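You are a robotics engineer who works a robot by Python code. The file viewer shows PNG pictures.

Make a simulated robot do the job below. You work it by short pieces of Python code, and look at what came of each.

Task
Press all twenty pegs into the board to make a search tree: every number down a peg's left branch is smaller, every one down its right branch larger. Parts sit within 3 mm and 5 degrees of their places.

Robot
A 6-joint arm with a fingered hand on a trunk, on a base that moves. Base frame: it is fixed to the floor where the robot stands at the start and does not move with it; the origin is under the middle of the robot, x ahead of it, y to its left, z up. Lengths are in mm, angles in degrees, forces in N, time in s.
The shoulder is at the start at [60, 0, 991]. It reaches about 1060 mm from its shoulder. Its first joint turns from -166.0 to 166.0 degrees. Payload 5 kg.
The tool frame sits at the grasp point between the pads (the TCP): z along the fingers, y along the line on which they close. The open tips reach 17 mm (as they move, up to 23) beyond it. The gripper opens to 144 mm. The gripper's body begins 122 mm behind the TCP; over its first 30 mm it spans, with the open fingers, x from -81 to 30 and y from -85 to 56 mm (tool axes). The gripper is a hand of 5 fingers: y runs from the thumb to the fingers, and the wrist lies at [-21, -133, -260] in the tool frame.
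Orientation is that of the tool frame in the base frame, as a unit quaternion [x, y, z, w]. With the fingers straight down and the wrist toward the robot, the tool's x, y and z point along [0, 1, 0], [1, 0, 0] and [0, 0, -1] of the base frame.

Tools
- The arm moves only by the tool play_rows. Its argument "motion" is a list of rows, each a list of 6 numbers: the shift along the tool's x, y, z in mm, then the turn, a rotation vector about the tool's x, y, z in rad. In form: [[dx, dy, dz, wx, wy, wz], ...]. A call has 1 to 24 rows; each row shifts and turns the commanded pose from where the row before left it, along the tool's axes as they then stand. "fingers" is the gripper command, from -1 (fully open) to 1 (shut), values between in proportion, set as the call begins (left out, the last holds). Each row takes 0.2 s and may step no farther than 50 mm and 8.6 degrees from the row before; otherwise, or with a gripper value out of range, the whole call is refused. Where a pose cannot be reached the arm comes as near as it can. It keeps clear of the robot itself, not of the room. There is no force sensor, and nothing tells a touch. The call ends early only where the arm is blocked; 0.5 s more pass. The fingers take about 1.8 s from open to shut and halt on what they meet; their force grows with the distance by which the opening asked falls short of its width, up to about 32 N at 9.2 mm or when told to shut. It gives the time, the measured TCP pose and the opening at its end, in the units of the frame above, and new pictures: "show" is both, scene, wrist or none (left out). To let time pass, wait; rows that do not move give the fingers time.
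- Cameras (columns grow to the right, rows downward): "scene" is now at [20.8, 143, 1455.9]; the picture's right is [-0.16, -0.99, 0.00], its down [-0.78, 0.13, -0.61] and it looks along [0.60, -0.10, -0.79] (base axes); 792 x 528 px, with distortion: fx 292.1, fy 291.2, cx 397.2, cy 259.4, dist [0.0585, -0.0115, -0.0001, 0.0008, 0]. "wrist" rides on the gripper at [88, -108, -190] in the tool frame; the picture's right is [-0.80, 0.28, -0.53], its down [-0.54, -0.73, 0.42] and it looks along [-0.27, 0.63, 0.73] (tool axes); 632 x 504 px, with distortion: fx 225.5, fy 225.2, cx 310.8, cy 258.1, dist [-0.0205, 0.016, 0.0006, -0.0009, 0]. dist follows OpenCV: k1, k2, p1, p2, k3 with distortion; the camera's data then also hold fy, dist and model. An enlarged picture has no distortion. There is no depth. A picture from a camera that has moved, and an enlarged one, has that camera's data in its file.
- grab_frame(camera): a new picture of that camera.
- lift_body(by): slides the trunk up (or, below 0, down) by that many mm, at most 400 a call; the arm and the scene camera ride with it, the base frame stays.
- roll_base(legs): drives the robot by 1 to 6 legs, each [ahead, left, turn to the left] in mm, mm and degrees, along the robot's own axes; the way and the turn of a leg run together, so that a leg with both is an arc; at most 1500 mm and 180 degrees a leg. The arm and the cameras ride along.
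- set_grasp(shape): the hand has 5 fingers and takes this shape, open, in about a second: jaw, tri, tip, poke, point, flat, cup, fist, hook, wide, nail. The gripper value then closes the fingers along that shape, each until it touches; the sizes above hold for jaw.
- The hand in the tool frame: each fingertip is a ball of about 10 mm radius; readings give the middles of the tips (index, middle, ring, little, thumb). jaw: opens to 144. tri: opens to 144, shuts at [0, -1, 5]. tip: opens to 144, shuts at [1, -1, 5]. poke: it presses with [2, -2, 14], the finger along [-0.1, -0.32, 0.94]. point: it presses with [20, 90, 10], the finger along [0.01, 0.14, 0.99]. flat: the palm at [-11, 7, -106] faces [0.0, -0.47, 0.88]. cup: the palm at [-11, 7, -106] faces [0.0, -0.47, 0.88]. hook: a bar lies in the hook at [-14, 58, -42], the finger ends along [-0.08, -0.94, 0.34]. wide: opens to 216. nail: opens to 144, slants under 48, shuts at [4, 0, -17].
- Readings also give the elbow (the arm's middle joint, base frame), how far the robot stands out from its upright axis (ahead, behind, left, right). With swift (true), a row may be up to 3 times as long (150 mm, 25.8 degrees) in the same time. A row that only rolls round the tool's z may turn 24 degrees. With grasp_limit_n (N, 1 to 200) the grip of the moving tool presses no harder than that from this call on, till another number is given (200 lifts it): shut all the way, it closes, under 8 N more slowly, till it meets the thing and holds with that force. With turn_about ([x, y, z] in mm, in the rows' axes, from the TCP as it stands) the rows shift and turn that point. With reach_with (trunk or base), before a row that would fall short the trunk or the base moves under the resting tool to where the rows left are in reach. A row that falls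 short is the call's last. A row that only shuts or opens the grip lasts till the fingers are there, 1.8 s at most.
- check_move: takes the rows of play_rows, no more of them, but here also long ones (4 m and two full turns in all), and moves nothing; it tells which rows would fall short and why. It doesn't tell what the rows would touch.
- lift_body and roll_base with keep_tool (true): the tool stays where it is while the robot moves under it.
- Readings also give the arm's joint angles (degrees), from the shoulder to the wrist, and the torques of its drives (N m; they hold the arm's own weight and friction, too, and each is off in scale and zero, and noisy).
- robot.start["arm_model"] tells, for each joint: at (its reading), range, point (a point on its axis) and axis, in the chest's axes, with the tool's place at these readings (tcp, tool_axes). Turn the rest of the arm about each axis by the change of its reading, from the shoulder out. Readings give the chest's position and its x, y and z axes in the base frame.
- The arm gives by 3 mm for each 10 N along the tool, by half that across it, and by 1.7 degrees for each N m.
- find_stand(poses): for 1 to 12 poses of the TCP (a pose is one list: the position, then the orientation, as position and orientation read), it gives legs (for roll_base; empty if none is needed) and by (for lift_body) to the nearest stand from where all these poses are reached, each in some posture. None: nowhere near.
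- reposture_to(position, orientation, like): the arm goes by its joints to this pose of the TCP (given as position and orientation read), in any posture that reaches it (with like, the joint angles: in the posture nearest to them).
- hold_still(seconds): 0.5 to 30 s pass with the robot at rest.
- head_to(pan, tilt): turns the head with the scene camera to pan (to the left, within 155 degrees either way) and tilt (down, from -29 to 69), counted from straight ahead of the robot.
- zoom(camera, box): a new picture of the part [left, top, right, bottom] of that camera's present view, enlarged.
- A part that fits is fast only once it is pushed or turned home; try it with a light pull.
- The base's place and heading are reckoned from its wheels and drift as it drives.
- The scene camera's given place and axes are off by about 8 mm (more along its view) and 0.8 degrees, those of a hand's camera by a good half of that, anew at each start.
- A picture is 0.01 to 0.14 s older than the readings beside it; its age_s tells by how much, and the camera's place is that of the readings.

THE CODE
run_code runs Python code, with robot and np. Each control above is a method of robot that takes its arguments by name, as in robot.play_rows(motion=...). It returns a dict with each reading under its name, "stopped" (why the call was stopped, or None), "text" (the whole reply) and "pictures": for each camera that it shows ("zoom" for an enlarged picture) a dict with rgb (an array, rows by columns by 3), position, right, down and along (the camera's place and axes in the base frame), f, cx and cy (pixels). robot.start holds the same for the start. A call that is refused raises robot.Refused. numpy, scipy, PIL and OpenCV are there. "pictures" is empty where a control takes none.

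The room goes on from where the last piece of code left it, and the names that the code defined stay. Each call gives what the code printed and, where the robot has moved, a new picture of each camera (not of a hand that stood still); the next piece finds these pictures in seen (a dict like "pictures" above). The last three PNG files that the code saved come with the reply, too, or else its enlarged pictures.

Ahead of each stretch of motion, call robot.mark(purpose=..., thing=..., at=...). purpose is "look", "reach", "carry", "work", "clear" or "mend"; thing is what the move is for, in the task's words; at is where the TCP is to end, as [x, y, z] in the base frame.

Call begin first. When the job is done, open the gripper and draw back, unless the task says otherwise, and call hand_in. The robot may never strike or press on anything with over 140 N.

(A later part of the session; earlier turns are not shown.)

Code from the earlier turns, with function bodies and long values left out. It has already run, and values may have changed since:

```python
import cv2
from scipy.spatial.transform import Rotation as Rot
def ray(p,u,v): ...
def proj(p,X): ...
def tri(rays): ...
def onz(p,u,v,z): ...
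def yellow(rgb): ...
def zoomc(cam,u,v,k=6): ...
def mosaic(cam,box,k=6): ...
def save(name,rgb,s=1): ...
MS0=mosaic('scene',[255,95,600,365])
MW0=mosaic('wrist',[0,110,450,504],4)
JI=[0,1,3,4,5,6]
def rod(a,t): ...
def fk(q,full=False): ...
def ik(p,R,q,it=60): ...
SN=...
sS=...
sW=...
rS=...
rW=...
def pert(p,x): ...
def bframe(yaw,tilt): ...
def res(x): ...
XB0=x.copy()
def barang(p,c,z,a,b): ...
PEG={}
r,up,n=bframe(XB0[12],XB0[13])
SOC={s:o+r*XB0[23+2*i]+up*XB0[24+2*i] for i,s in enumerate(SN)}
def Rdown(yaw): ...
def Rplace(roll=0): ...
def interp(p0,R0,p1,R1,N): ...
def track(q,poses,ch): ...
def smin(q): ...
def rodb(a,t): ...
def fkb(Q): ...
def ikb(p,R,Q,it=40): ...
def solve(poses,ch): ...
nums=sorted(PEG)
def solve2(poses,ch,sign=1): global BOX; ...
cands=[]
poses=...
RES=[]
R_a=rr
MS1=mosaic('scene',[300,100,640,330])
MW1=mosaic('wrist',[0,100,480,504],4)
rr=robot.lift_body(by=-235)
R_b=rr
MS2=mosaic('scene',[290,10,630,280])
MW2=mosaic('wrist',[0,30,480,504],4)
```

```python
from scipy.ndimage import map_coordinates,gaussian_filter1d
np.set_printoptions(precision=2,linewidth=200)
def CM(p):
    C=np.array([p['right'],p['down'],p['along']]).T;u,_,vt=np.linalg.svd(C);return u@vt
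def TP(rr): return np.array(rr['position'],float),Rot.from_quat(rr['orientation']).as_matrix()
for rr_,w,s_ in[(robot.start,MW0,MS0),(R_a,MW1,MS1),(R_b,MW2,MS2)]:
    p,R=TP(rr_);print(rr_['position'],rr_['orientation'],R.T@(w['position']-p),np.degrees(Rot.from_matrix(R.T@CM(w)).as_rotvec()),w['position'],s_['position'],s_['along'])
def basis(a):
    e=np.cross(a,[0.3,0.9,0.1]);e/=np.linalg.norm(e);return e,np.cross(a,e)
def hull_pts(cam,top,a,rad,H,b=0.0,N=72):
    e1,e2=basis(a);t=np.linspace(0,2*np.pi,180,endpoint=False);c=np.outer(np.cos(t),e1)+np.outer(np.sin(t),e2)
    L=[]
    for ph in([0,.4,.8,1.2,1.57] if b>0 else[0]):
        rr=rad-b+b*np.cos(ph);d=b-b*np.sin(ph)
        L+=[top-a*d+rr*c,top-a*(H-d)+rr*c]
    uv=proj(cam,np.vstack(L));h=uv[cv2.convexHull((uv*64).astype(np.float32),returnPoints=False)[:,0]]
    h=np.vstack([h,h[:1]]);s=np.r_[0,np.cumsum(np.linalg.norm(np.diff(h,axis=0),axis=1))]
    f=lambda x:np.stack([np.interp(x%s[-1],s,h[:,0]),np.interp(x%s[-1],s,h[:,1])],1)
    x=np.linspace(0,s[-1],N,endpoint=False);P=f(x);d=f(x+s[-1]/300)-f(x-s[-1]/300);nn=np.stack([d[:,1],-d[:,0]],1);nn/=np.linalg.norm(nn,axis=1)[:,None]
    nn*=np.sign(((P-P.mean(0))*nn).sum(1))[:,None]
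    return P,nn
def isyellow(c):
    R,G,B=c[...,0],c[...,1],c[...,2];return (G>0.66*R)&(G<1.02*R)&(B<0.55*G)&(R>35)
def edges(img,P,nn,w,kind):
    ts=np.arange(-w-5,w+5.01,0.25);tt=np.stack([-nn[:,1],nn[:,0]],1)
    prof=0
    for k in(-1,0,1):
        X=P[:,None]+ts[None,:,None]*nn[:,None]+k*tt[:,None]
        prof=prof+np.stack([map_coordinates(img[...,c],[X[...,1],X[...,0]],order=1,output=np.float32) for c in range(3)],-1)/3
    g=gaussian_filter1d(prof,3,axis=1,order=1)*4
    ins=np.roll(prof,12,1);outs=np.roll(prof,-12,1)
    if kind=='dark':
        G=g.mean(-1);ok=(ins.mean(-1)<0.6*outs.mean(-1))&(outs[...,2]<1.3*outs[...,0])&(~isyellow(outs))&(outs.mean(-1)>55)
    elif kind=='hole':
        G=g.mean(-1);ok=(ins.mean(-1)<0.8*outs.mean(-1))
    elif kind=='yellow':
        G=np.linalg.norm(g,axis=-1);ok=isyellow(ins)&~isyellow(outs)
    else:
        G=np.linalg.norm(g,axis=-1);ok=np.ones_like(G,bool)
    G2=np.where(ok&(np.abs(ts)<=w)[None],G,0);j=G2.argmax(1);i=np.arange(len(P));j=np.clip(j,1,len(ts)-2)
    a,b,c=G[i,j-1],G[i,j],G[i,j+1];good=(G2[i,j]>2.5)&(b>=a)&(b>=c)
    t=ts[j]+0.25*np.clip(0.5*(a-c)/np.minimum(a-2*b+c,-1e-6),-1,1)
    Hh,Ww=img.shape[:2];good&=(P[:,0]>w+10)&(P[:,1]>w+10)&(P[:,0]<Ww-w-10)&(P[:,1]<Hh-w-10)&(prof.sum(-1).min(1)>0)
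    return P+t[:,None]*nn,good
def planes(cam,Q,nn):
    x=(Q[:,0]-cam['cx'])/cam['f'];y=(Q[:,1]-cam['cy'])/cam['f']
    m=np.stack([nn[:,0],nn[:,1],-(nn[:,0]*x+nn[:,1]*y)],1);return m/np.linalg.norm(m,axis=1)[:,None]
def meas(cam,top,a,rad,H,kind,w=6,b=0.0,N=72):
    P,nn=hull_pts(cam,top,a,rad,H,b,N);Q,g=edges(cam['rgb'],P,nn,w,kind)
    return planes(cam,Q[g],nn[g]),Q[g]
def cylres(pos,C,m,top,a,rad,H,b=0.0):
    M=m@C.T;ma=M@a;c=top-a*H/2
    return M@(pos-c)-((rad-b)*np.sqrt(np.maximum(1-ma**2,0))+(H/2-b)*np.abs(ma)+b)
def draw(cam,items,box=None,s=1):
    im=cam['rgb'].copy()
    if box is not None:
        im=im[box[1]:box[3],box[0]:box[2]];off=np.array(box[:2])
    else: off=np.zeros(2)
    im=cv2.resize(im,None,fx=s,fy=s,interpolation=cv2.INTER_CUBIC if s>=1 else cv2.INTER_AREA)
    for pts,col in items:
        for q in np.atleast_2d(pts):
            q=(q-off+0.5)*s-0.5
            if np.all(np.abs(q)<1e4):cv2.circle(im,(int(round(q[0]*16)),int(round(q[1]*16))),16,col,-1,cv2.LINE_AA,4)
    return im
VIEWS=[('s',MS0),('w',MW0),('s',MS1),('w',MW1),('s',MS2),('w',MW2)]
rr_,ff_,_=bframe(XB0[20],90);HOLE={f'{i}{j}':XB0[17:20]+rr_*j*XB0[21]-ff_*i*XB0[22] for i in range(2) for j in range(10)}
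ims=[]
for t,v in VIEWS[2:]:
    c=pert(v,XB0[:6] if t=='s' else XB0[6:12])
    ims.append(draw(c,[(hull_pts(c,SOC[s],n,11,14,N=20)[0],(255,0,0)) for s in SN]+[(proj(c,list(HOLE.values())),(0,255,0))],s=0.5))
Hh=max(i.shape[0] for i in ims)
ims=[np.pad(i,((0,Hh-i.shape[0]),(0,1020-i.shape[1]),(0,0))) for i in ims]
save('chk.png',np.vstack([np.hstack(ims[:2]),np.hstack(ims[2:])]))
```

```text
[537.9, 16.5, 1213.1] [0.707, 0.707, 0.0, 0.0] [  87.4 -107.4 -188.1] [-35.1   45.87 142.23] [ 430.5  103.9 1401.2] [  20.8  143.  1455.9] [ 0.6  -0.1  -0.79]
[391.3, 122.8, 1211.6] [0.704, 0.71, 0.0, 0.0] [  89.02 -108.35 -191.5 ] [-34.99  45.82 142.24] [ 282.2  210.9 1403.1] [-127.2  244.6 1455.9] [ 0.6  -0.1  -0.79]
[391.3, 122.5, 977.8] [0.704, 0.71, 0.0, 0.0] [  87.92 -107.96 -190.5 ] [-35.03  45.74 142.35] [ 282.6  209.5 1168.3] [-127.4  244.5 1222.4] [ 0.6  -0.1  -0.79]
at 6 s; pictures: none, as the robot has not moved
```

View /workdir/runs/start0/chk.png

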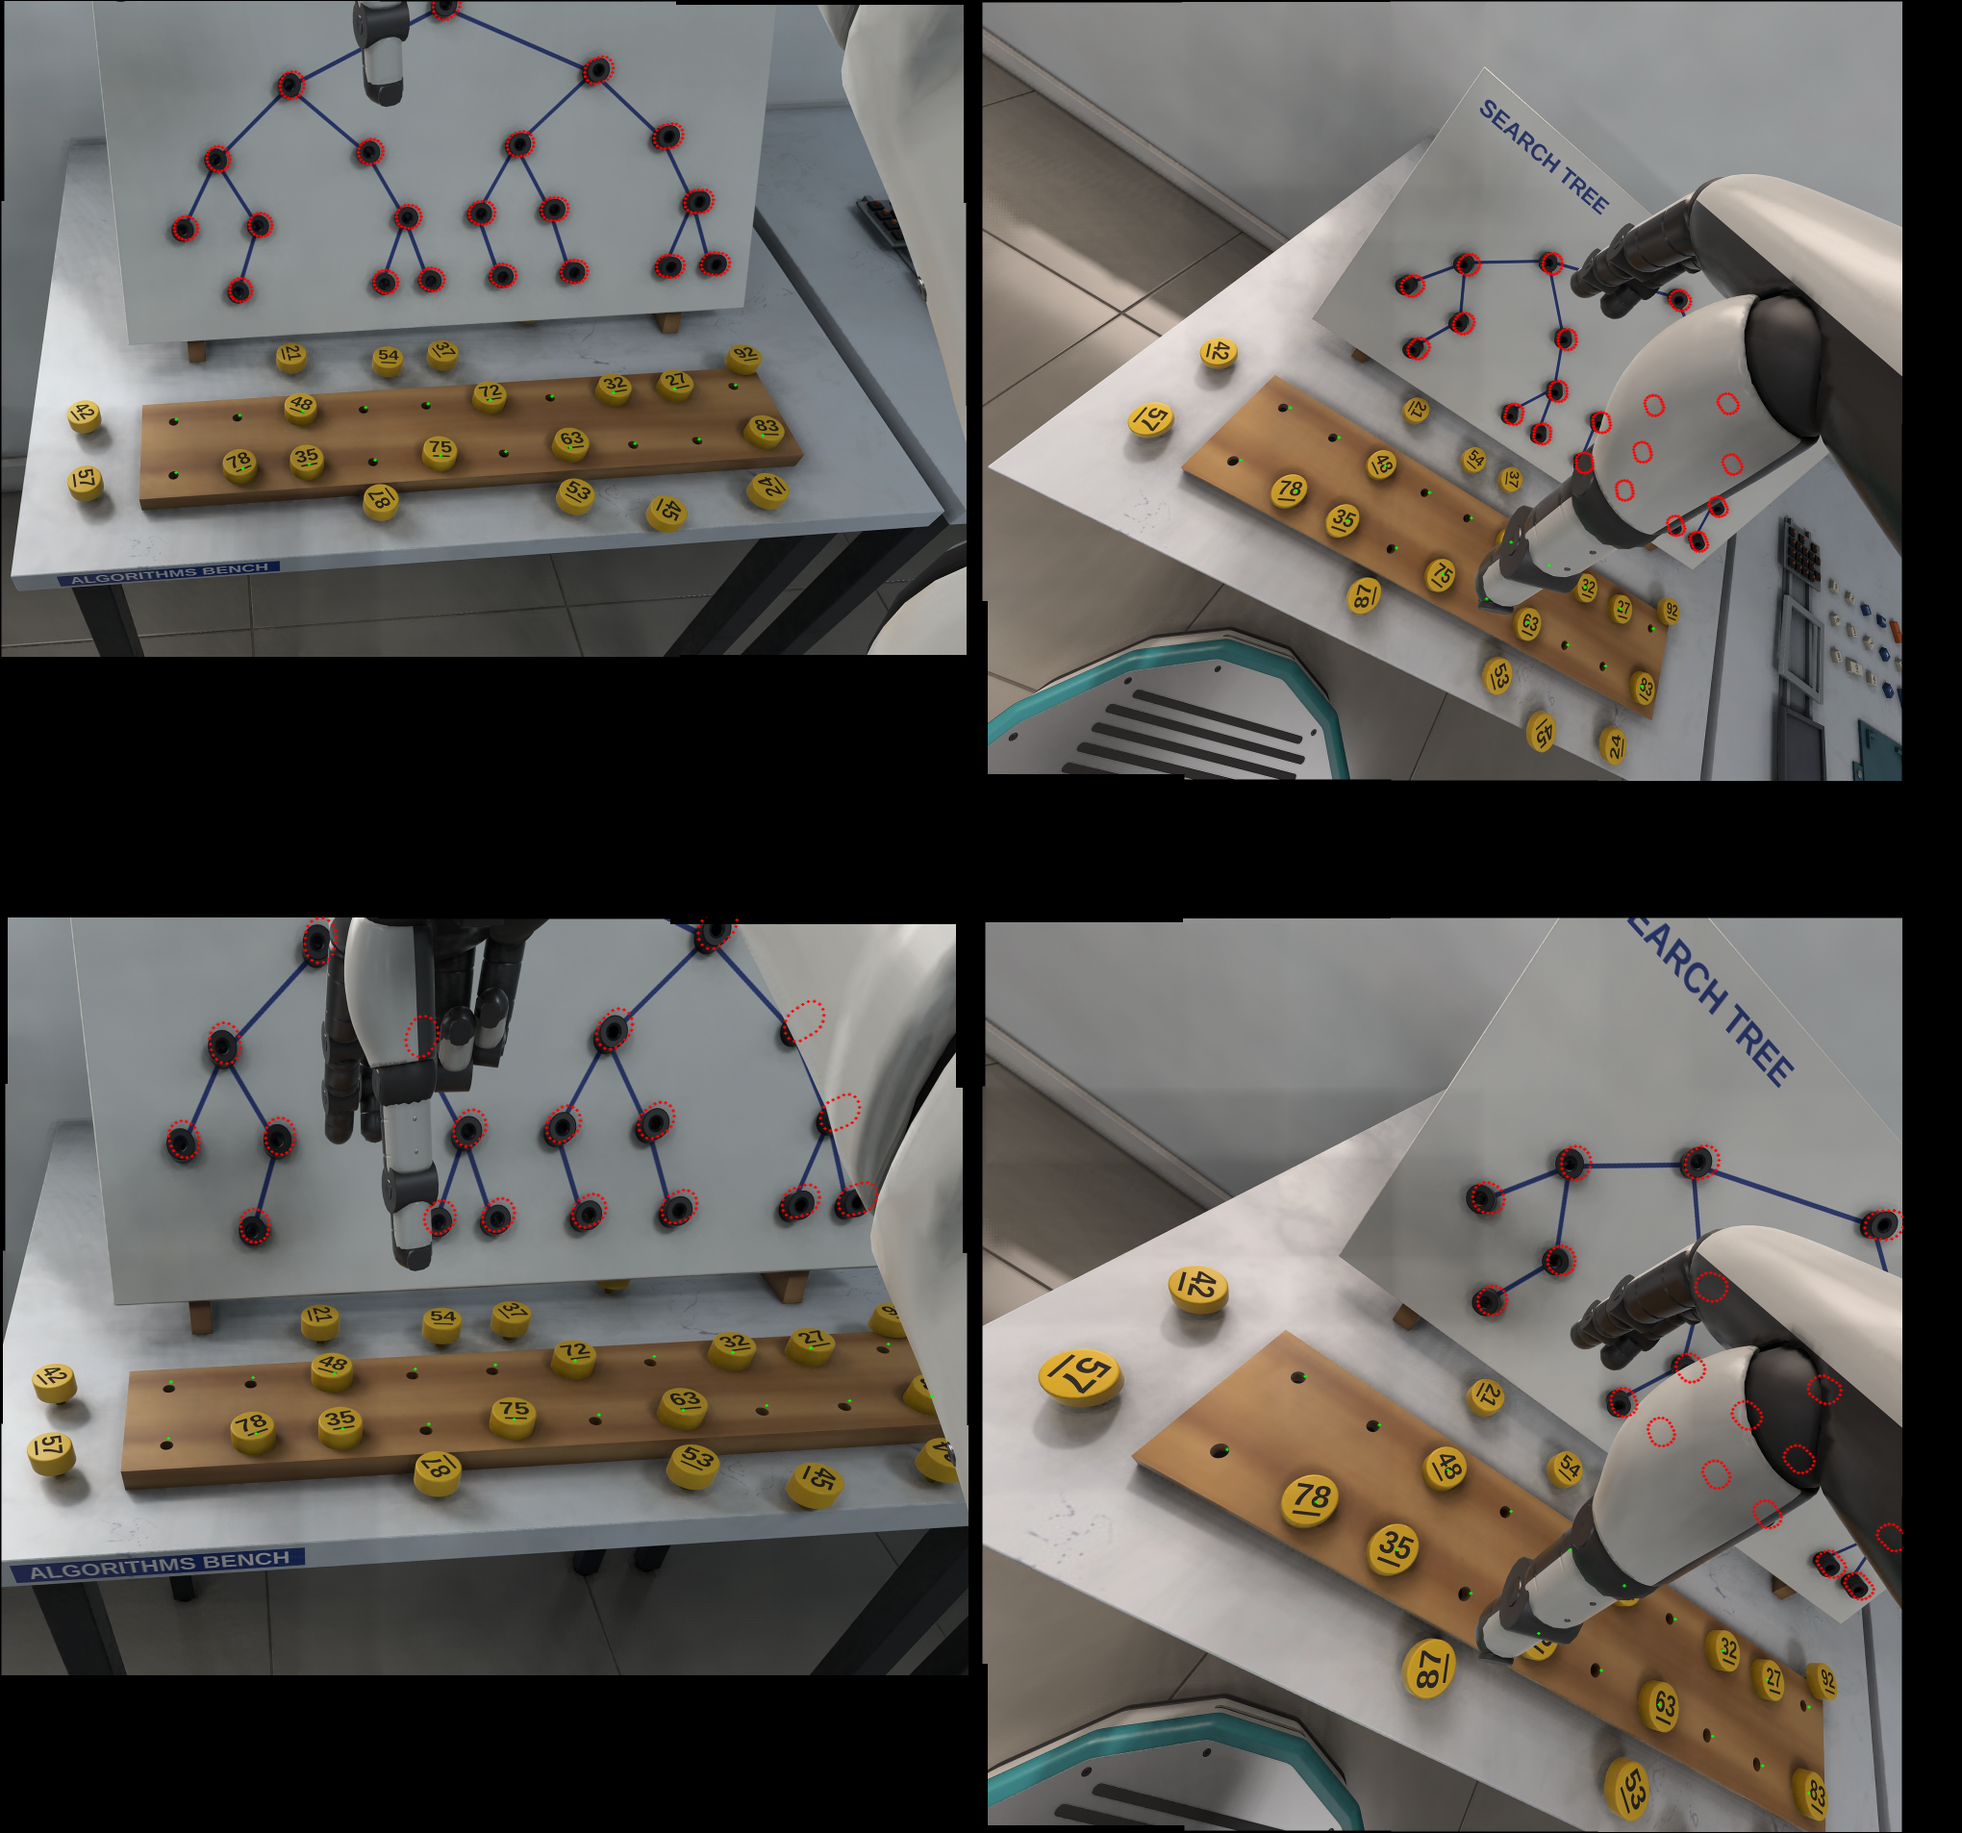

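```python
from scipy.sparse import lil_matrix
INR=[48,72,32,27,78,35,75,63,83];ZUP=np.array([0,0,1.])
class PS:
    def __init__(s):s.v={};s.sig={}
    def add(s,k,v,sig=None):s.v[k]=np.atleast_1d(np.array(v,float));s.sig[k]=None if sig is None else np.broadcast_to(np.array(sig,float),s.v[k].shape)
def solveP(P,blocks,free=None,it=8,hub=0.7):
    """blocks: (keys,fn). Gauss-Newton, Cauchy weights, zero-mean priors"""
    free=[k for k in P.v if free is None or k in free];ix={};N=0
    for k in free:ix[k]=np.arange(N,N+len(P.v[k]));N+=len(P.v[k])
    for _ in range(it):
        A=np.eye(N)*1e-6;g=np.zeros(N);allr=[]
        for keys,fn,wt in blocks:
            ks=[k for k in keys if k in ix]
            if not ks:continue
            r0=fn(P.v);allr.append(r0);J=[]
            for k in ks:
                for j in range(len(P.v[k])):
                    P.v[k][j]+=1e-3;J.append((fn(P.v)-r0)/1e-3);P.v[k][j]-=1e-3
            J=np.array(J).T;w=wt/(1+(r0/hub)**2);I=np.concatenate([ix[k] for k in ks])
            A[np.ix_(I,I)]+=J.T@(J*w[:,None]);g[I]+=J.T@(w*r0)
        for k in free:
            if P.sig[k] is not None:A[ix[k],ix[k]]+=1/P.sig[k]**2;g[ix[k]]+=P.v[k]/P.sig[k]**2
        d=-np.linalg.solve(A,g)
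        for k in free:P.v[k]+=d[ix[k]]
        if np.abs(d).max()<2e-3:break
    Cv=np.linalg.inv(A);P.sd={k:np.sqrt(np.diag(Cv)[ix[k]]) for k in free}
    allr=np.concatenate(allr);return np.median(np.abs(allr)),len(allr)
def rv(x):
    t=np.linalg.norm(x);return np.eye(3) if t<1e-12 else rod(x/t,np.radians(t))
P=PS();P.add('ms',XB0[:6],[4,4,7,.5,.5,.5]);P.add('mw',XB0[6:12],[2.5,2.5,4,.3,.3,.3])
P.add('odo',[0,0,0],[10,10,1.5]);P.add('B',[XB0[12],XB0[13],*XB0[14:17]]);P.add('sd',[11,14]);P.add('K',XB0[17:23]);P.add('hr',[4.5]);P.add('pd',[16,14,1.0]);P.add('pz',[843,836]);P.add('t92',[0,0,4.])
for i,s_ in enumerate(SN):P.add('s'+s_,XB0[23+2*i:25+2*i],0.01 if s_=='root' else None)
for k in PEG:P.add(k,PEG[k][:2])
VW=[]
def addview(t,v,old=False,sig=[.7,.7,.7,.08,.08,.08]):
    i=len(VW);VW.append(dict(t=t,v=v,old=old,pos=np.array(v['position'],float),C=CM(v)));P.add(('v',i),np.zeros(6),sig);return i
for i,(t,v) in enumerate(VIEWS):addview(t,v,i<2)
def vpose(V,i):
    w=VW[i];m=V['m'+w['t']];d=V[('v',i)]
    pos=w['pos']+w['C']@m[:3]+d[:3];C=rv(d[3:])@w['C']@rv(m[3:])
    if w['old']:
        Rz=rv(np.array([0,0,V['odo'][2]]));pos=Rz@pos+[V['odo'][0],V['odo'][1],0];C=Rz@C
    return pos,C
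def vcam(i):
    pos,C=vpose(P.v,i);c=dict(VW[i]['v']);c['position']=pos;c['right'],c['down'],c['along']=C.T;return c
def obj(V,o):
    t,k=o
    if t=='s':
        r,up,n=bframe(*V['B'][:2]);uv=V['s'+k];return V['B'][2:]+r*uv[0]+up*uv[1],n,V['sd'][0],V['sd'][1],0
    if t=='h':
        K=V['K'];rr,ff,_=bframe(K[3],90);return K[:3]+rr*int(k[1])*K[4]-ff*int(k[0])*K[5],ZUP,V['hr'][0],0,0
    a=ZUP;z=V['pz'][0 if k in INR else 1]
    if k==92:a=np.array([np.radians(V['t92'][0]),np.radians(V['t92'][1]),1]);a/=np.linalg.norm(a);z=z+V['t92'][2]
    return np.array([V[k][0],V[k][1],z]),a,*V['pd']
def okeys(o):
    t,k=o
    return ['B','s'+k,'sd'] if t=='s' else ['K','hr'] if t=='h' else [k,'pz','pd']+(['t92'] if k==92 else [])
KIND={'s':'dark','h':'hole','p':'yellow'}
def mkblocks(i,objs,w,minfrac=0.35):
    c=vcam(i);out=[];pts=[]
    for o in objs:
        top,a,rad,H,b=obj(P.v,o);dep=(top-c['position'])@c['along']
        if dep<80:continue
        uv=proj(c,top)[0];Hh,Ww=c['rgb'].shape[:2]
        if not(0<uv[0]<Ww and 0<uv[1]<Hh):continue
        N=24 if o[0]=='h' else 60
        m,Q=meas(c,top,a,rad,H,KIND[o[0]],min(w,rad*c['f']/dep*0.8),max(b,0),N)
        if len(m)<minfrac*N:continue
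        sc=c['f']/np.linalg.norm(top-c['position'])*(dep/np.linalg.norm(top-c['position']))**-1
        out.append((['m'+VW[i]['t'],('v',i)]+(['odo'] if VW[i]['old'] else [])+okeys(o),(lambda V,i=i,o=o,m=m,sc=sc:cylres(*vpose(V,i),m,*obj(V,o))*sc),1.0));pts.append(Q)
    return out,pts
OBJ=[('s',s_) for s_ in SN]+[('h',k) for k in rS]+[('p',k) for k in PEG]
# coarse start for the later views from a few clicked points
clk={2:[(('h','00'),(252,614)),(('h','09'),(1067,562)),(('h','10'),(252,691)),(('h','18'),(1014,641)),(('s','L'),(421,123)),(('s','R'),(871,101)),(('s','LLRL'),(346,426)),(('s','RRRR'),(1041,385))],
4:[(('h','00'),(316,883)),(('h','09'),(1652,811)),(('h','10'),(311,990)),(('h','18'),(1580,917)),(('s','LL'),(415,243)),(('s','RL'),(1149,214)),(('s','LLRL'),(472,586)),(('s','RRRL'),(1498,538))],
5:[(('h','00'),(462,671)),(('h','09'),(1197,1148)),(('h','10'),(347,777)),(('h','18'),(1129,1234)),(('s','L'),(1044,356)),(('s','root'),(1314,448)),(('s','LLRL'),(733,563)),(('s','LLL'),(726,411))]}
bl=[]
for i,L in clk.items():
    for o,uv in L: bl.append((['m'+VW[i]['t'],('v',i)]+okeys(o),(lambda V,i=i,o=o,uv=uv:proj(vcam(i),obj(V,o)[0])[0]-np.array(uv)/(0.9 if i==4 else 0.7)),1.))
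for i,A_,B_ in[(0,sS,rS),(1,sW,rW)]:
    for t,D in(('s',A_),('h',B_)):
        for k,uv in D.items():bl.append((['m'+VW[i]['t'],('v',i),'odo']+okeys((t,k)),(lambda V,i=i,o=(t,k),uv=uv:proj(vcam(i),obj(V,o)[0])[0]-uv),1.))
print(solveP(P,bl,hub=20))
for w in(12,6,3):
    BL=[];PTS=[]
    for i in range(len(VW)):
        b_,p_=mkblocks(i,OBJ,w);BL+=b_;PTS.append(p_)
    print(solveP(P,BL,it=5,hub=w/5))
for k in P.v:print(k,P.v[k],'+-',P.sd[k])
```

```text
(np.float64(0.315613425403626), 158)
(np.float64(0.20712524900290308), 11158)
(np.float64(0.11067283614411913), 11981)
(np.float64(0.09741857379436758), 11852)
ms [-1.98  2.17 -2.4   0.18 -0.66  0.02] +- [2.5  2.23 3.51 0.05 0.15 0.19]
mw [ 1.08 -0.13  1.25  0.13  0.27  0.01] +- [2.17 2.15 3.47 0.13 0.11 0.18]
odo [0.36 0.54 0.22] +- [0.86 0.93 0.06]
B [  -4.21   34.97  653.57  -22.91 1092.81] +- [0.24 0.04 3.17 3.1  3.04]
sd [10.85 13.82] +- [0.03 0.07]
K [415.72 277.8  822.01  -4.22  62.73  65.72] +- [2.84 2.48 3.25 0.24 0.16 0.17]
hr [4.69] +- [0.02]
pd [15.82 14.31  0.98] +- [0.04 0.17 0.15]
pz [835.72 829.75] +- [3.24 3.24]
t92 [ 3.06 -0.85  5.43] +- [0.57 0.51 0.14]
sLLL [-261.5  -191.21] +- [0.68 0.5 ]
sLL [-224.14 -127.46] +- [0.59 0.34]
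sLLRL [-210.7  -254.93] +- [0.55 0.66]
sLLR [-186.78 -191.22] +- [0.49 0.5 ]
sL [-149.44  -63.74] +- [0.39 0.18]
sLR [ -74.72 -127.5 ] +- [0.21 0.34]
sLRRL [ -61.33 -254.93] +- [0.19 0.66]
sLRR [ -37.42 -191.23] +- [0.13 0.5 ]
sLRRR [ -13.54 -254.95] +- [0.11 0.66]
sroot [0. 0.] +- [0.01 0.01]
sRLL [  37.27 -191.23] +- [0.13 0.5 ]
sRLLR [  61.16 -254.95] +- [0.19 0.66]
sRL [  74.6  -127.51] +- [0.21 0.34]
sRLR [ 111.97 -191.27] +- [0.3 0.5]
sRLRR [ 135.87 -254.96] +- [0.37 0.66]
sR [149.28 -63.78] +- [0.4  0.18]
sRR [ 224.   -127.52] +- [0.59 0.34]
sRRRL [ 237.44 -254.98] +- [0.62 0.67]
sRRR [ 261.34 -191.28] +- [0.69 0.51]
sRRRR [ 285.26 -255.  ] +- [0.75 0.67]
42 [435.86 364.71] +- [2.91 2.54]
57 [353.14 364.03] +- [2.87 2.4 ]
21 [483.   149.68] +- [2.88 2.61]
54 [462.23  51.7 ] +- [2.93 2.6 ]
37 [462.18  -6.95] +- [2.99 2.63]
92 [ 402.97 -308.02] +- [3.54 2.82]
48 [406.45 152.74] +- [2.83 2.47]
72 [392.58 -34.92] +- [2.98 2.53]
32 [ 383.35 -160.06] +- [3.19 2.62]
27 [ 378.74 -222.62] +- [3.32 2.68]
78 [345.51 220.08] +- [2.79 2.36]
35 [340.91 157.55] +- [2.79 2.36]
75 [331.69  32.48] +- [2.87 2.4 ]
63 [322.44 -92.65] +- [3.04 2.48]
83 [ 308.61 -280.35] +- [3.43 2.67]
87 [289.62  97.99] +- [2.8  2.32]
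53 [268.29 -78.73] +- [3.   2.41]
45 [ 237.45 -152.46] +- [3.13 2.46]
24 [ 246.95 -254.45] +- [3.36 2.58]
('v', 0) [ 0.01 -0.3  -0.21 -0.    0.   -0.02] +- [0.58 0.59 0.46 0.05 0.05 0.06]
('v', 1) [-0.01  0.3   0.81  0.04  0.04 -0.01] +- [0.58 0.59 0.46 0.05 0.05 0.06]
('v', 2) [ 0.05  0.1  -0.43  0.01 -0.01  0.01] +- [0.47 0.48 0.47 0.05 0.05 0.05]
('v', 3) [ 0.36 -0.86 -1.09 -0.04 -0.01 -0.04] +- [0.48 0.47 0.46 0.05 0.05 0.05]
('v', 4) [-0.12  0.27  0.63  0.01 -0.    0.02] +- [0.47 0.47 0.57 0.05 0.05 0.05]
('v', 5) [-0.3   0.49  0.3  -0.01 -0.05  0.04] +- [0.47 0.46 0.57 0.05 0.05 0.05]
at 6 s; pictures: none, as the robot has not moved
```

```python
def model():
    global r,up,n,o,SOC
    r,up,n=bframe(*P.v['B'][:2]);o=P.v['B'][2:].copy();SOC={s_:obj(P.v,('s',s_))[0] for s_ in SN}
model()
c4=vcam(4);c2=vcam(2)
X=onz(c4,1140/0.9,701/0.9,P.v['pz'][1]-26)+[4,-2,0];print(X)
P.add('X',X[:2])
for w in(12,5,3):
    b_=mkblocks(4,[('p','X')],w,0.1)[0]+mkblocks(2,[('p','X')],w,0.05)[0]
    print(len(b_),solveP(P,b_,free=['X'],hub=w/5),P.v['X'],P.sd['X'])
top=obj(P.v,('p','X'))[0]
def pt3(obs):
    X,e=tri([ray(vcam(i),u/s_,v/s_) for i,s_,u,v in obs]);return X,np.round(e,2)
for nm,obs in dict(BL=[(0,1,313,1005),(1,1,250,739),(2,.7,188,501),(4,.9,214,724),(5,.7,521,494)],BR=[(0,1,1754,906),(1,1,1331,1339),(2,.7,1083,447),(5,.7,1253,1029)],TL=[(0,1,178,122),(1,1,632,52)],TR=[(0,1,1839,43),(1,1,1778,960)],
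   rackBL=[(0,1,336,1160),(1,1,110,906),(4,.9,243,852),(5,.7,443,602)],rackFL=[(0,1,307,1415),(4,.9,227,1039),(5,.7,219,785)],rackFLlow=[(0,1,319,1434),(4,.9,235,1073),(2,.7,207,742)],rackFR=[(0,1,1889,1289),(2,.7,1169,661)],foot=[(0,1,464,1038),(4,.9,360,782),(2,.7,276,527)],footR=[(0,1,1567,961),(4,.9,1468,724),(2,.7,966,486)],tabFL=[(2,.7,17,838),(3,1,15,975)]).items():
    X,e=pt3(obs);print(nm,X,e,(X-o)@np.array([r,up,n]).T)
a=draw(c4,[(hull_pts(c4,top,ZUP,15.9,14,1,40)[0],(255,0,0)),(hull_pts(c4,top-[0,0,14],ZUP,4,12,0,20)[0],(0,255,0))]+[(hull_pts(c4,obj(P.v,('p',37))[0]-[0,0,14],ZUP,4,12,0,20)[0],(0,255,0))],box=[980,680,1400,920],s=3)
b=draw(c4,[],box=[980,680,1400,920],s=3);b=(255*(b/255.)**0.6).astype(np.uint8)
save('hid.png',np.vstack([a,b]))
c0=vcam(0);c1=vcam(1)
save('edge.png',np.hstack([draw(c4,[],box=[200,740,480,900],s=3),draw(c1,[],box=[580,20,860,180],s=3)]))
```

```text
[ 522.28 -120.78  803.75]
2 (np.float64(0.2172175242992634), 24) [ 516.86 -116.48] [0.19 0.32]
2 (np.float64(0.14053222095863868), 28) [ 516.61 -116.83] [0.16 0.23]
2 (np.float64(0.13007059615832645), 27) [ 516.62 -116.86] [0.17 0.23]
BL [516.21 315.51 836.42] [0.07 0.25 0.44 0.24 0.27] [-327.43 -302.85  -14.35]
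BR [ 468.28 -338.61  836.46] [0.74 0.38 0.22 0.89] [ 328.45 -302.7   -14.49]
TL [ 720.67  300.66 1128.37] [0.26 0.26] [-327.62   53.88  -15.  ]
TR [ 675.21 -354.7  1127.18] [0.11 0.11] [329.31  54.49 -17.94]
rackBL [442.68 307.1  821.48] [0.13 0.18 0.04 0.1 ] [-313.63 -356.78   36.67]
rackFL [327.71 315.36 821.65] [0.06 0.19 0.22] [-313.44 -422.69  131.23]
rackFLlow [327.36 315.11 804.71] [0.25 0.17 0.29] [-313.16 -436.77  121.79]
rackFR [ 281.2  -308.27  823.35] [0.2 0.2] [ 311.92 -421.65  132.7 ]
foot [512.18 255.44 803.8 ] [0.39 0.25 0.23] [-267.22 -329.35  -33.36]
footR [ 471.74 -260.56  805.68] [0.71 0.21 0.51] [ 250.36 -329.23  -30.26]
tabFL [274.02 431.74 806.07] [0.55 0.55] [-425.56 -471.05  173.17]
at 6 s; pictures: hid.png, edge.png
```

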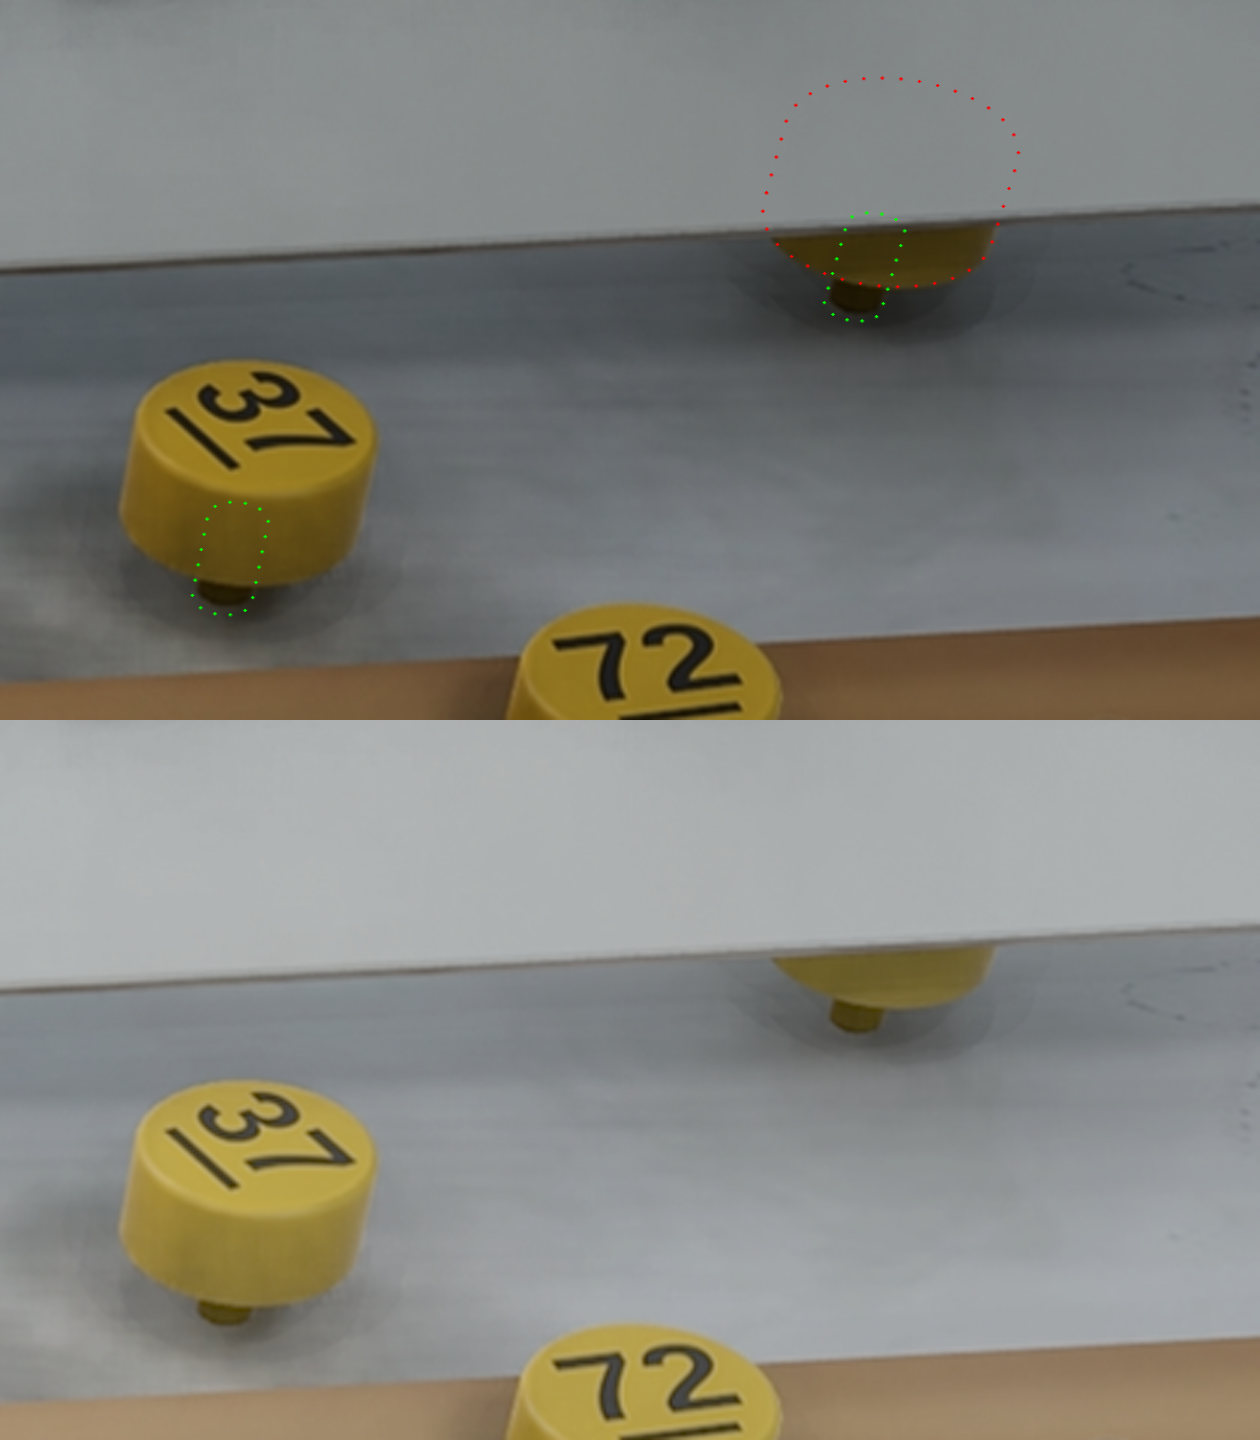

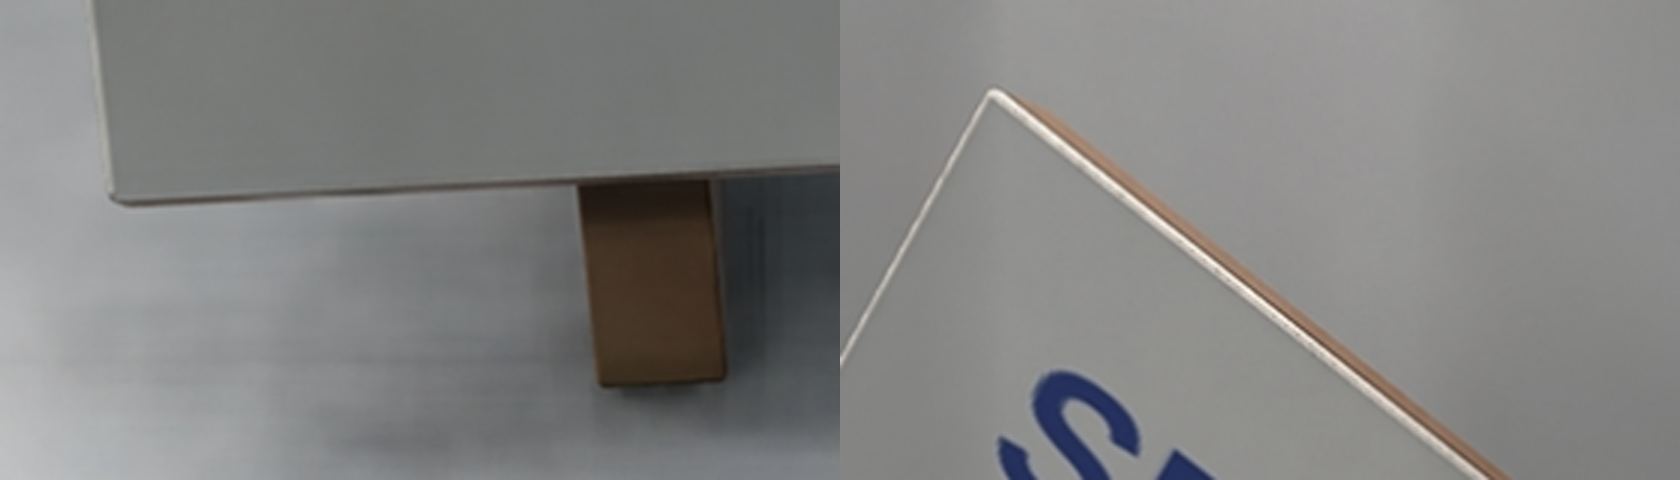

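```python
def B2W(u,v,w):return o+r*u+up*v+n*w
import matplotlib
matplotlib.use('Agg');import matplotlib.pyplot as plt
fig,ax=plt.subplots(2,2,figsize=(14,9))
def prof(c,us,v,ws,axx,title):
    I=np.zeros((len(ws),3))
    for u in us:
        uv=proj(c,np.array([B2W(u,v,w) for w in ws]))
        I+=np.stack([map_coordinates(c['rgb'][...,k],[uv[:,1],uv[:,0]],order=3,output=np.float32,prefilter=False) for k in range(3)],1)/len(us)
    for k,cl in enumerate('rgb'):axx.plot(ws+14,I[:,k],cl)
    axx.set_title(title);axx.grid()
ws=np.linspace(5,-50,150)
prof(vcam(1),np.linspace(-310,-200,40),53.7,ws,ax[0,0],'top face wrist0')
prof(vcam(4),np.linspace(-240,-120,40),-302.7,np.linspace(30,-70,150),ax[0,1],'bottom face scene2')
prof(vcam(4),np.linspace(-20,60,40),-302.7,np.linspace(30,-70,150),ax[1,0],'bottom face scene2')
prof(vcam(1),np.linspace(-190,-100,40),53.7,ws,ax[1,1],'top face wrist0')
plt.tight_layout();plt.savefig('prof.png',dpi=80)
```

```text
Traceback (most recent call last):
  File "code18", line 3, in <module>
    import matplotlib
ModuleNotFoundError: No module named 'matplotlib'
at 6 s; pictures: none, as the robot has not moved
```

```python
def prof(c,us,v,ws):
    I=np.zeros((len(ws),3))
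    for u in us:
        uv=proj(c,np.array([B2W(u,v,w) for w in ws]))
        I+=np.stack([map_coordinates(c['rgb'][...,k],[uv[:,1],uv[:,0]],order=1,output=np.float32) for k in range(3)],1)/len(us)
    return I
ws=np.arange(-2,-36,-1.)
A=prof(vcam(1),np.linspace(-300,-230,40),53.7,ws);B=prof(vcam(1),np.linspace(-190,-120,40),53.7,ws)
ws2=np.arange(12,-56,-2.)
C_=prof(vcam(4),np.linspace(-240,-200,40),-302.7,ws2);D=prof(vcam(4),np.linspace(20,60,40),-302.7,ws2)
for i in range(len(ws)):print(-(ws[i]+14),A[i].round(),B[i].round(),'   |',-(ws2[i]+14),C_[i].round(),D[i].round())
for i in(1,4):print((vcam(i)['position']-o)@np.array([r,up,n]).T)
z1=zoomc('scene',505,142,12);save('z1.png',(255*(z1['rgb']/255.)**0.6).astype(np.uint8))
z2=zoomc('scene',565,140,8);save('z2.png',(255*(z2['rgb']/255.)**0.6).astype(np.uint8))
```

```text
-12.0 [139. 138. 136.] [123. 123. 120.]    | -26.0 [123. 126. 124.] [135. 140. 139.]
-11.0 [138. 138. 135.] [123. 123. 120.]    | -24.0 [123. 126. 124.] [135. 139. 139.]
-10.0 [138. 138. 135.] [123. 123. 120.]    | -22.0 [123. 126. 124.] [135. 140. 139.]
-9.0 [138. 137. 135.] [123. 123. 120.]    | -20.0 [124. 126. 124.] [135. 140. 139.]
-8.0 [137. 137. 134.] [123. 123. 120.]    | -18.0 [124. 126. 125.] [135. 140. 140.]
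-7.0 [137. 137. 134.] [123. 123. 120.]    | -16.0 [124. 126. 125.] [136. 140. 140.]
-6.0 [136. 136. 133.] [123. 122. 119.]    | -14.0 [124. 126. 125.] [136. 140. 140.]
-5.0 [135. 134. 131.] [122. 122. 119.]    | -12.0 [124. 126. 125.] [136. 140. 140.]
-4.0 [133. 132. 128.] [121. 121. 118.]    | -10.0 [124. 126. 125.] [136. 140. 140.]
-3.0 [134. 132. 128.] [122. 121. 118.]    | -8.0 [123. 126. 124.] [135. 139. 138.]
-2.0 [141. 138. 134.] [124. 123. 120.]    | -6.0 [123. 125. 123.] [133. 137. 136.]
-1.0 [155. 151. 146.] [129. 128. 124.]    | -4.0 [122. 124. 122.] [130. 134. 133.]
-0.0 [168. 164. 157.] [135. 133. 129.]    | -2.0 [121. 123. 121.] [128. 131. 131.]
1.0 [177. 171. 164.] [138. 136. 132.]    | -0.0 [121. 122. 120.] [126. 129. 128.]
2.0 [185. 178. 169.] [142. 139. 134.]    | 2.0 [121. 122. 120.] [124. 126. 125.]
3.0 [198. 190. 181.] [148. 144. 138.]    | 4.0 [121. 121. 118.] [121. 123. 122.]
4.0 [208. 199. 189.] [149. 144. 138.]    | 6.0 [118. 118. 115.] [116. 118. 116.]
5.0 [199. 187. 177.] [138. 131. 124.]    | 8.0 [112. 111. 107.] [109. 110. 107.]
6.0 [169. 155. 143.] [115. 106.  98.]    | 10.0 [102. 100.  97.] [99. 99. 96.]
7.0 [131. 114. 101.] [92. 81. 71.]    | 12.0 [91. 88. 85.] [90. 88. 85.]
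8.0 [112.  92.  77.] [84. 71. 59.]    | 14.0 [81. 78. 74.] [80. 79. 75.]
9.0 [116.  93.  76.] [91. 75. 63.]    | 16.0 [75. 71. 67.] [74. 72. 68.]
10.0 [128. 102.  85.] [103.  85.  71.]    | 18.0 [73. 69. 66.] [71. 69. 65.]
11.0 [137. 109.  91.] [111.  92.  76.]    | 20.0 [73. 70. 67.] [72. 69. 66.]
12.0 [139. 110.  91.] [113.  93.  77.]    | 22.0 [73. 71. 68.] [74. 72. 70.]
13.0 [137. 109.  90.] [111.  91.  76.]    | 24.0 [72. 71. 69.] [77. 76. 74.]
14.0 [133. 107.  89.] [109.  90.  76.]    | 26.0 [69. 69. 68.] [80. 80. 79.]
15.0 [132. 108.  93.] [108.  91.  78.]    | 28.0 [66. 67. 67.] [83. 84. 84.]
16.0 [132. 113.  99.] [109.  95.  84.]    | 30.0 [63. 65. 66.] [85. 87. 88.]
17.0 [135. 120. 109.] [112. 101.  93.]    | 32.0 [62. 64. 65.] [86. 90. 91.]
18.0 [137. 126. 118.] [116. 108. 102.]    | 34.0 [61. 64. 66.] [86. 91. 94.]
19.0 [137. 130. 125.] [117. 112. 108.]    | 36.0 [60. 64. 66.] [86. 92. 95.]
20.0 [135. 131. 127.] [116. 114. 111.]    | 38.0 [60. 64. 67.] [86. 92. 95.]
21.0 [133. 131. 128.] [115. 114. 113.]    | 40.0 [60. 65. 67.] [85. 92. 95.]
[-111.51  120.9   366.12]
[-211.86 -352.29  731.85]
at 6 s; pictures: z1.png, z2.png
```

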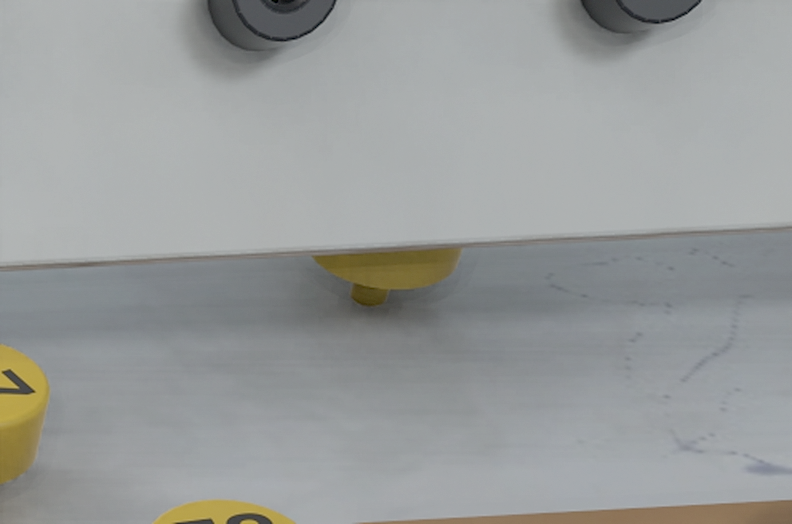

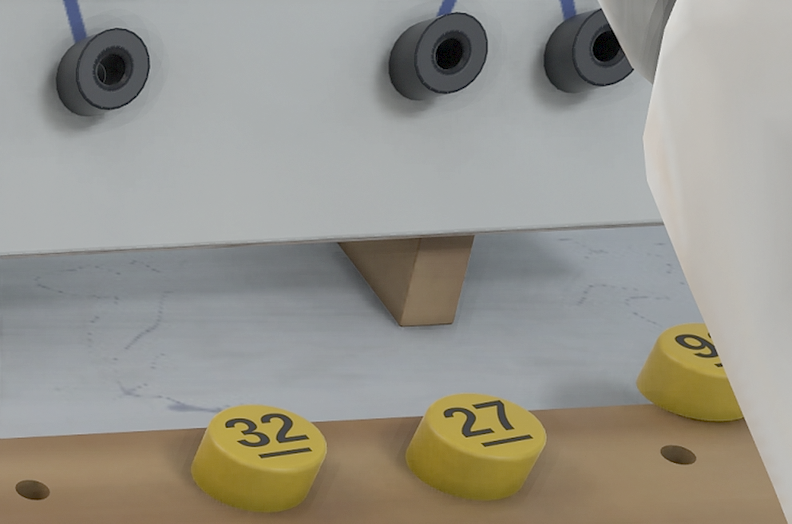

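```python
s0,s1=pert(robot.start['pictures']['scene'],P.v['ms']),pert(R_a['pictures']['scene'],P.v['ms'])
for nm,a,b in[('sill top front',(223,81),(269,58)),('sill low front',(222,99),(269,74)),('window corner',(196,64),(255,46))]:
    print(nm,tri([ray(s0,*a),ray(s1,*b)]))
ZT=804.5
print('table back',onz(vcam(2),101/.7,210/.7,ZT),onz(vcam(4),108/.9,392/.9,ZT),onz(vcam(2),1200/.7,155/.7,ZT),'front right',onz(vcam(2),1373/.7,745/.7,ZT),onz(vcam(2),1405/.7,742/.7,ZT))
print('floor wall',onz(s1,100,283,0),onz(s1,300,272,0))
print('legs',onz(s1,358,376,0),onz(s1,514,362,0),onz(s1,540,361,0))
fwd=np.cross(ZUP,r)
print(r,up,n,fwd,o)
```

```text
sill top front (array([ 995.83,  485.89, 1103.29]), [1.0198294320654355, 1.0198294320653112])
sill low front (array([ 937.07,  488.28, 1081.29]), [0.6217067428885856, 0.6217067428887464])
window corner (array([ 896.69,  492.81, 1170.07]), [5.898080058867975, 5.898080058868422])
table back [953.59 384.78 804.5 ] [952.42 383.45 804.5 ] [ 874.09 -683.24  804.5 ] front right [ 210.73 -416.19  804.5 ] [ 209.71 -437.52  804.5 ]
floor wall [1089.33 1810.53    0.  ] [988.91 690.87   0.  ]
legs [320.58 381.91   0.  ] [ 274.54 -377.49    0.  ] [ 262.08 -502.73    0.  ]
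[-0.07 -1.    0.  ] [ 0.57 -0.04  0.82] [-0.82  0.06  0.57] [ 1.   -0.07  0.  ] [ 653.57  -22.91 1092.81]
at 6 s; pictures: none, as the robot has not moved
```

```python
def boxd(X,c,Rm,h):
    q=np.abs((X-c)@Rm)-h;return np.linalg.norm(np.maximum(q,0),axis=-1)+np.minimum(q.max(-1),0)
def cyld(X,top,a,rad,H):
    d=X-(top-a*H/2);z=d@a;q=np.stack([np.linalg.norm(d-z[...,None]*a,axis=-1)-rad,np.abs(z)-H/2],-1)
    return np.linalg.norm(np.maximum(q,0),axis=-1)+np.minimum(q.max(-1),0)
def pegtop(k):return obj(P.v,('p',k))[0]
LEFT=set(PEG)|{'X'};PLACED={}
EXTRA=[]
def envd(X,skip=(),names=False):
    fwd=np.cross(ZUP,r);RB=np.array([r,up,n]).T;RT=np.array([r,fwd,ZUP]).T;D={}
    zt=P.v['pz'][1]-25.2;K=P.v['K']
    D['board']=boxd(X,o+up*(-124.3)+n*(-23.2),RB,np.array([328.5,178.5,9.2]))
    t0=np.array([274,431.7,0])+(o-[653.57,-22.91,1092.81])*[1,1,0]
    D['table']=boxd(X,t0+r*1400+fwd*340+ZUP*(zt-20),RT,np.array([1400,340,20]))
    D['wall']=678-(X-t0)@fwd
    D['sill']=boxd(X,np.array([940,1000,1095.]),RT,np.array([520,60,25]))
    D['rack']=boxd(X,K[:3]+r*4.5*K[4]-fwd*K[5]/2-ZUP*8.5,RT,np.array([313,57.7,8.8]))
    for s_ in SN:
        D[s_]=cyld(X,SOC[s_],n,11,14)
        if s_ in PLACED:D[s_]=np.minimum(D[s_],cyld(X,SOC[s_]+n*14,n,16,14))
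    for k in LEFT:D[k]=cyld(X,pegtop(k),ZUP,16,25)
    for i,(c,Rm,h) in enumerate(EXTRA):D['extra%d'%i]=boxd(X,c,Rm,h)
    for k in skip:D.pop(k,None)
    A=np.stack(list(D.values()),-1)
    return (A.min(-1),np.array(list(map(str,D)))[A.argmin(-1)]) if names else A.min(-1)
def chain(pts,step=6):
    out=[]
    for a,b in zip(pts[:-1],pts[1:]):
        a,b=np.array(a,float),np.array(b,float);N=max(2,int(np.linalg.norm(a[:3]-b[:3])/max(step,a[3]*0.7))+2);out+=list(np.linspace(a,b,N))
    return out
def hand(op=45):
    h=op/2+10;t=np.clip((op-45)/100,0,1);S=[]
    for x in(12.5,-12.5):S+=chain([(x,h,5,10),(x,h+15-12*t,-10-4*t,11.5),(x,h+30-28*t,-38-6*t,12.5),(x,45,-88,16)])
    S+=chain([(0,-h,3.5,10.5),(0,-h-16+14*t,-17-3*t,12.5),(0,-h-28+36*t,-55,15),(5,-55,-110,26)])
    S+=chain([(-38,40,-88,14),(-38,38,-45,13),(-37,5,-50,12),(-36,-10,-77,11)])+chain([(-62,35,-95,14),(-62,30,-56,13),(-55,0,-60,12),(-52,-12,-85,11)])
    for x in(6,-24,-54):S+=chain([(x,35,-100,27),(x,-5,-135,28),(x*0.6-10,-50,-165,32)])
    S+=chain([(-21,-70,-180,42),(-21,-133,-260,45)])+chain([(88,-108,-190,30),(40,-120,-225,28)])
    return np.array(S)
def armsph(Pj,ch):
    # Pj (N,6,3) joint points
    S=[];Rr=[]
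    for a,b,rad,N in[(1,2,70,6),(2,3,65,3),(3,4,52,7),(4,5,50,3)]:
        for t in np.linspace(0,1,N):S.append(Pj[:,a]*(1-t)+Pj[:,b]*t+ch);Rr.append(rad)
    return np.stack(S,1),np.array(Rr)
def clear(Q,ch,op=45,skip=(),H=None,names=False):
    Q=np.atleast_2d(Q);t,R,Pj,A=fkb(Q);H=hand(op) if H is None else H
    X=np.einsum('nij,kj->nki',R,H[:,:3])+(t+ch)[:,None];Xa,Ra=armsph(Pj,ch)
    X=np.concatenate([X,Xa],1);rad=np.r_[H[:,3],Ra]
    if not names:return (envd(X,skip)-rad).min(1)
    d,nm=envd(X,skip,True);d=d-rad;j=d.argmin(1);i=np.arange(len(Q))
    return d[i,j],nm[i,j],[tuple(H[k,:3].round()) if k<len(H) else 'arm%d'%(k-len(H)) for k in j]
CH=np.array([-146.9,102.3,757.0])
CW_t=np.array([88,-108,-190.]);CW_R=TP(R_b)[1].T@CM(MW2)
# candidates: camera beside the board, looking at the hidden peg
rng=np.random.default_rng(0);tgt=pegtop('X');C=[]
while len(C)<4000:
    c=np.array([rng.uniform(600,830),rng.uniform(250,520),rng.uniform(930,1200)])
    if (c-o)@n>-50:continue
    R=Rot.random(random_state=rng).as_matrix();d=(tgt-c)/np.linalg.norm(tgt-c);dc=(R@CW_R).T@d
    if dc[2]<0.72 or dc[0]/dc[2]>-0.08:continue
    C.append((c-R@CW_t,R,c,d))
Q,s=solve2([(a,b) for a,b,_,_ in C],CH);ok=np.where(s>30)[0];cl=clear(Q[ok],CH,50)
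qn=np.array(R_b['joint angles'])[JI];out=[]
for i,c_ in zip(ok,cl):
    if c_>35:
        c=C[i][2];el=np.degrees(np.arcsin(-C[i][3][2]));out.append((el/np.linalg.norm(tgt-c)*100,el,c.round(),C[i][0].round(),Q[i].round(),round(c_),round(s[i]),i))
out.sort(key=lambda a:-a[0]);print(len(ok),len(out),qn)
for a in out[:15]:print(a)
```

```text
3 0 [  0.8 -13.9  91.  -21.5  77.8 -22.8]
at 6 s; pictures: none, as the robot has not moved
```

```python
def lookscan(ch,side,N=400000,seed=0):
    rng=np.random.default_rng(seed);az=-np.degrees(np.arctan2((400 if side>0 else -430)-ch[1],680-ch[0]-60))
    Q=np.c_[rng.uniform(az-15,az+15,N),rng.uniform(10,90,N),rng.uniform(10,90,N),rng.uniform(-155,155,N),rng.uniform(15,158,N),rng.uniform(-163,163,N)]
    t,R,Pj,A=fkb(Q);c=t+ch+R@CW_t;d=tgt-c;L=np.linalg.norm(d,axis=1);d/=L[:,None];dt=np.einsum('nji,nj->ni',R,d);dc=dt@CW_R
    ok=((c-o)@n<-42)&(dc[:,2]>0.5)&(np.abs(dc[:,0]/dc[:,2])<1.25)&(np.abs(dc[:,1]/dc[:,2])<1.0)&(d[:,2]<-0.18)
    i=np.where(ok)[0];H=hand(50);H=H[np.linalg.norm(H[:,:3]-CW_t,axis=1)>75];v=H[:,:3]-CW_t
    al=dt[i]@v.T;oc=(np.sqrt(np.maximum((v**2).sum(1)-al**2,0))<H[:,3]+2)&(al>0);i=i[~oc.any(1)]
    if not len(i):return []
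    cl=np.concatenate([clear(Q[i[k:k+500]],ch,50) for k in range(0,len(i),500)]);i=i[cl>30];cl=cl[cl>30]
    out=[(round(-d[k,2]/L[k]*1350*14,1),round(np.degrees(np.arcsin(-d[k,2]))),c[k].round(),(t[k]+ch).round(),Q[k].round(),round(cc),R[k][:,2].round(2)) for k,cc in zip(i,cl)]
    out.sort(key=lambda a:-a[0]);return out
for ch,side in[(CH,1),(CH+[0,0,150],1),(CH,-1),(np.array([-20,-500,900.]),-1)]:
    out=lookscan(ch,side);print(ch,side,len(out))
    for a in out[:6]:print('  ',a)
```

```text
[-146.9  102.3  757. ] 1 0
[-146.9  102.3  907. ] 1 0
[-146.9  102.3  757. ] -1 0
[ -20. -500.  900.] -1 657
   (np.float64(29.9), 42, array([ 752., -326., 1113.]), array([ 657., -246.,  912.]), array([ -4.,  51.,  45.,   3., 115., -20.]), 33, array([-0.7 ,  0.61, -0.37]))
   (np.float64(29.0), 47, array([ 764., -328., 1183.]), array([ 744., -344.,  949.]), array([ -4.,  59.,  12., -28., 122., -13.]), 49, array([-0.43,  0.42, -0.8 ]))
   (np.float64(28.2), 33, array([ 727., -339., 1029.]), array([ 712., -143.,  900.]), array([ -6.,  60.,  50.,  53.,  97., -55.]), 34, array([-0.59,  0.78, -0.22]))
   (np.float64(28.1), 46, array([ 768., -341., 1173.]), array([ 745., -156., 1029.]), array([ -5.,  63.,  24.,  42., 100., -22.]), 42, array([-0.56,  0.81, -0.19]))
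   (np.float64(28.0), 44, array([ 767., -344., 1152.]), array([ 717., -253.,  940.]), array([ -2.,  50.,  42.,   9., 103., -10.]), 52, array([-0.53,  0.71, -0.47]))
   (np.float64(27.7), 36, array([ 749., -344., 1067.]), array([ 677., -143.,  968.]), array([ -7.,  72.,  26.,  46., 119., -51.]), 34, array([-0.77,  0.63, -0.07]))
at 6 s; pictures: none, as the robot has not moved
```

```python
robot.mark(purpose='look',thing='board and the peg behind it',at=[391,122,978])
rr=robot.head_to(pan=-12,tilt=24);print(rr['text']);R_c=rr
MS3=mosaic('scene',[270,60,600,400],5)
save('ms3.png',MS3['rgb'],0.9)
```

```text
time_s: 7.4
position: [391.3, 122.5, 977.5]
orientation: [0.704, 0.71, 0.0, 0.0]
opening: 142.5
shape: tri
fingertips: [[12.8, 81.2, 4.8], [-12.7, 82.3, 5.6], [-35.3, -10.1, -79.0], [-51.8, -11.7, -87.7], [-0.5, -82.9, 3.2]]
joint angles: [0.8, -13.9, 0.0, 91.1, -21.5, 77.7, -22.8]
joint torques: [-0.28, -14.33, -1.03, -17.77, 0.18, -1.97, 0.13]
elbow: [-133.6, 102.0, 1113.8]
trunk travel left (down, up): [-165.0, 425.0]
robot x, y, heading: [-149.2, 103.4, 0.6]
stands out: [646.0, 319.0, 319.0, 319.0]
chest position: [-146.8, 102.6, 756.8]
chest axes: [[1.0, 0.0083, -0.0004], [-0.0083, 1.0, -0.0004], [0.0004, 0.0004, 1.0]]
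head pan, tilt: [-12.0, 23.9]
at 7 s; pictures: scene, wrist, ms3.png
```

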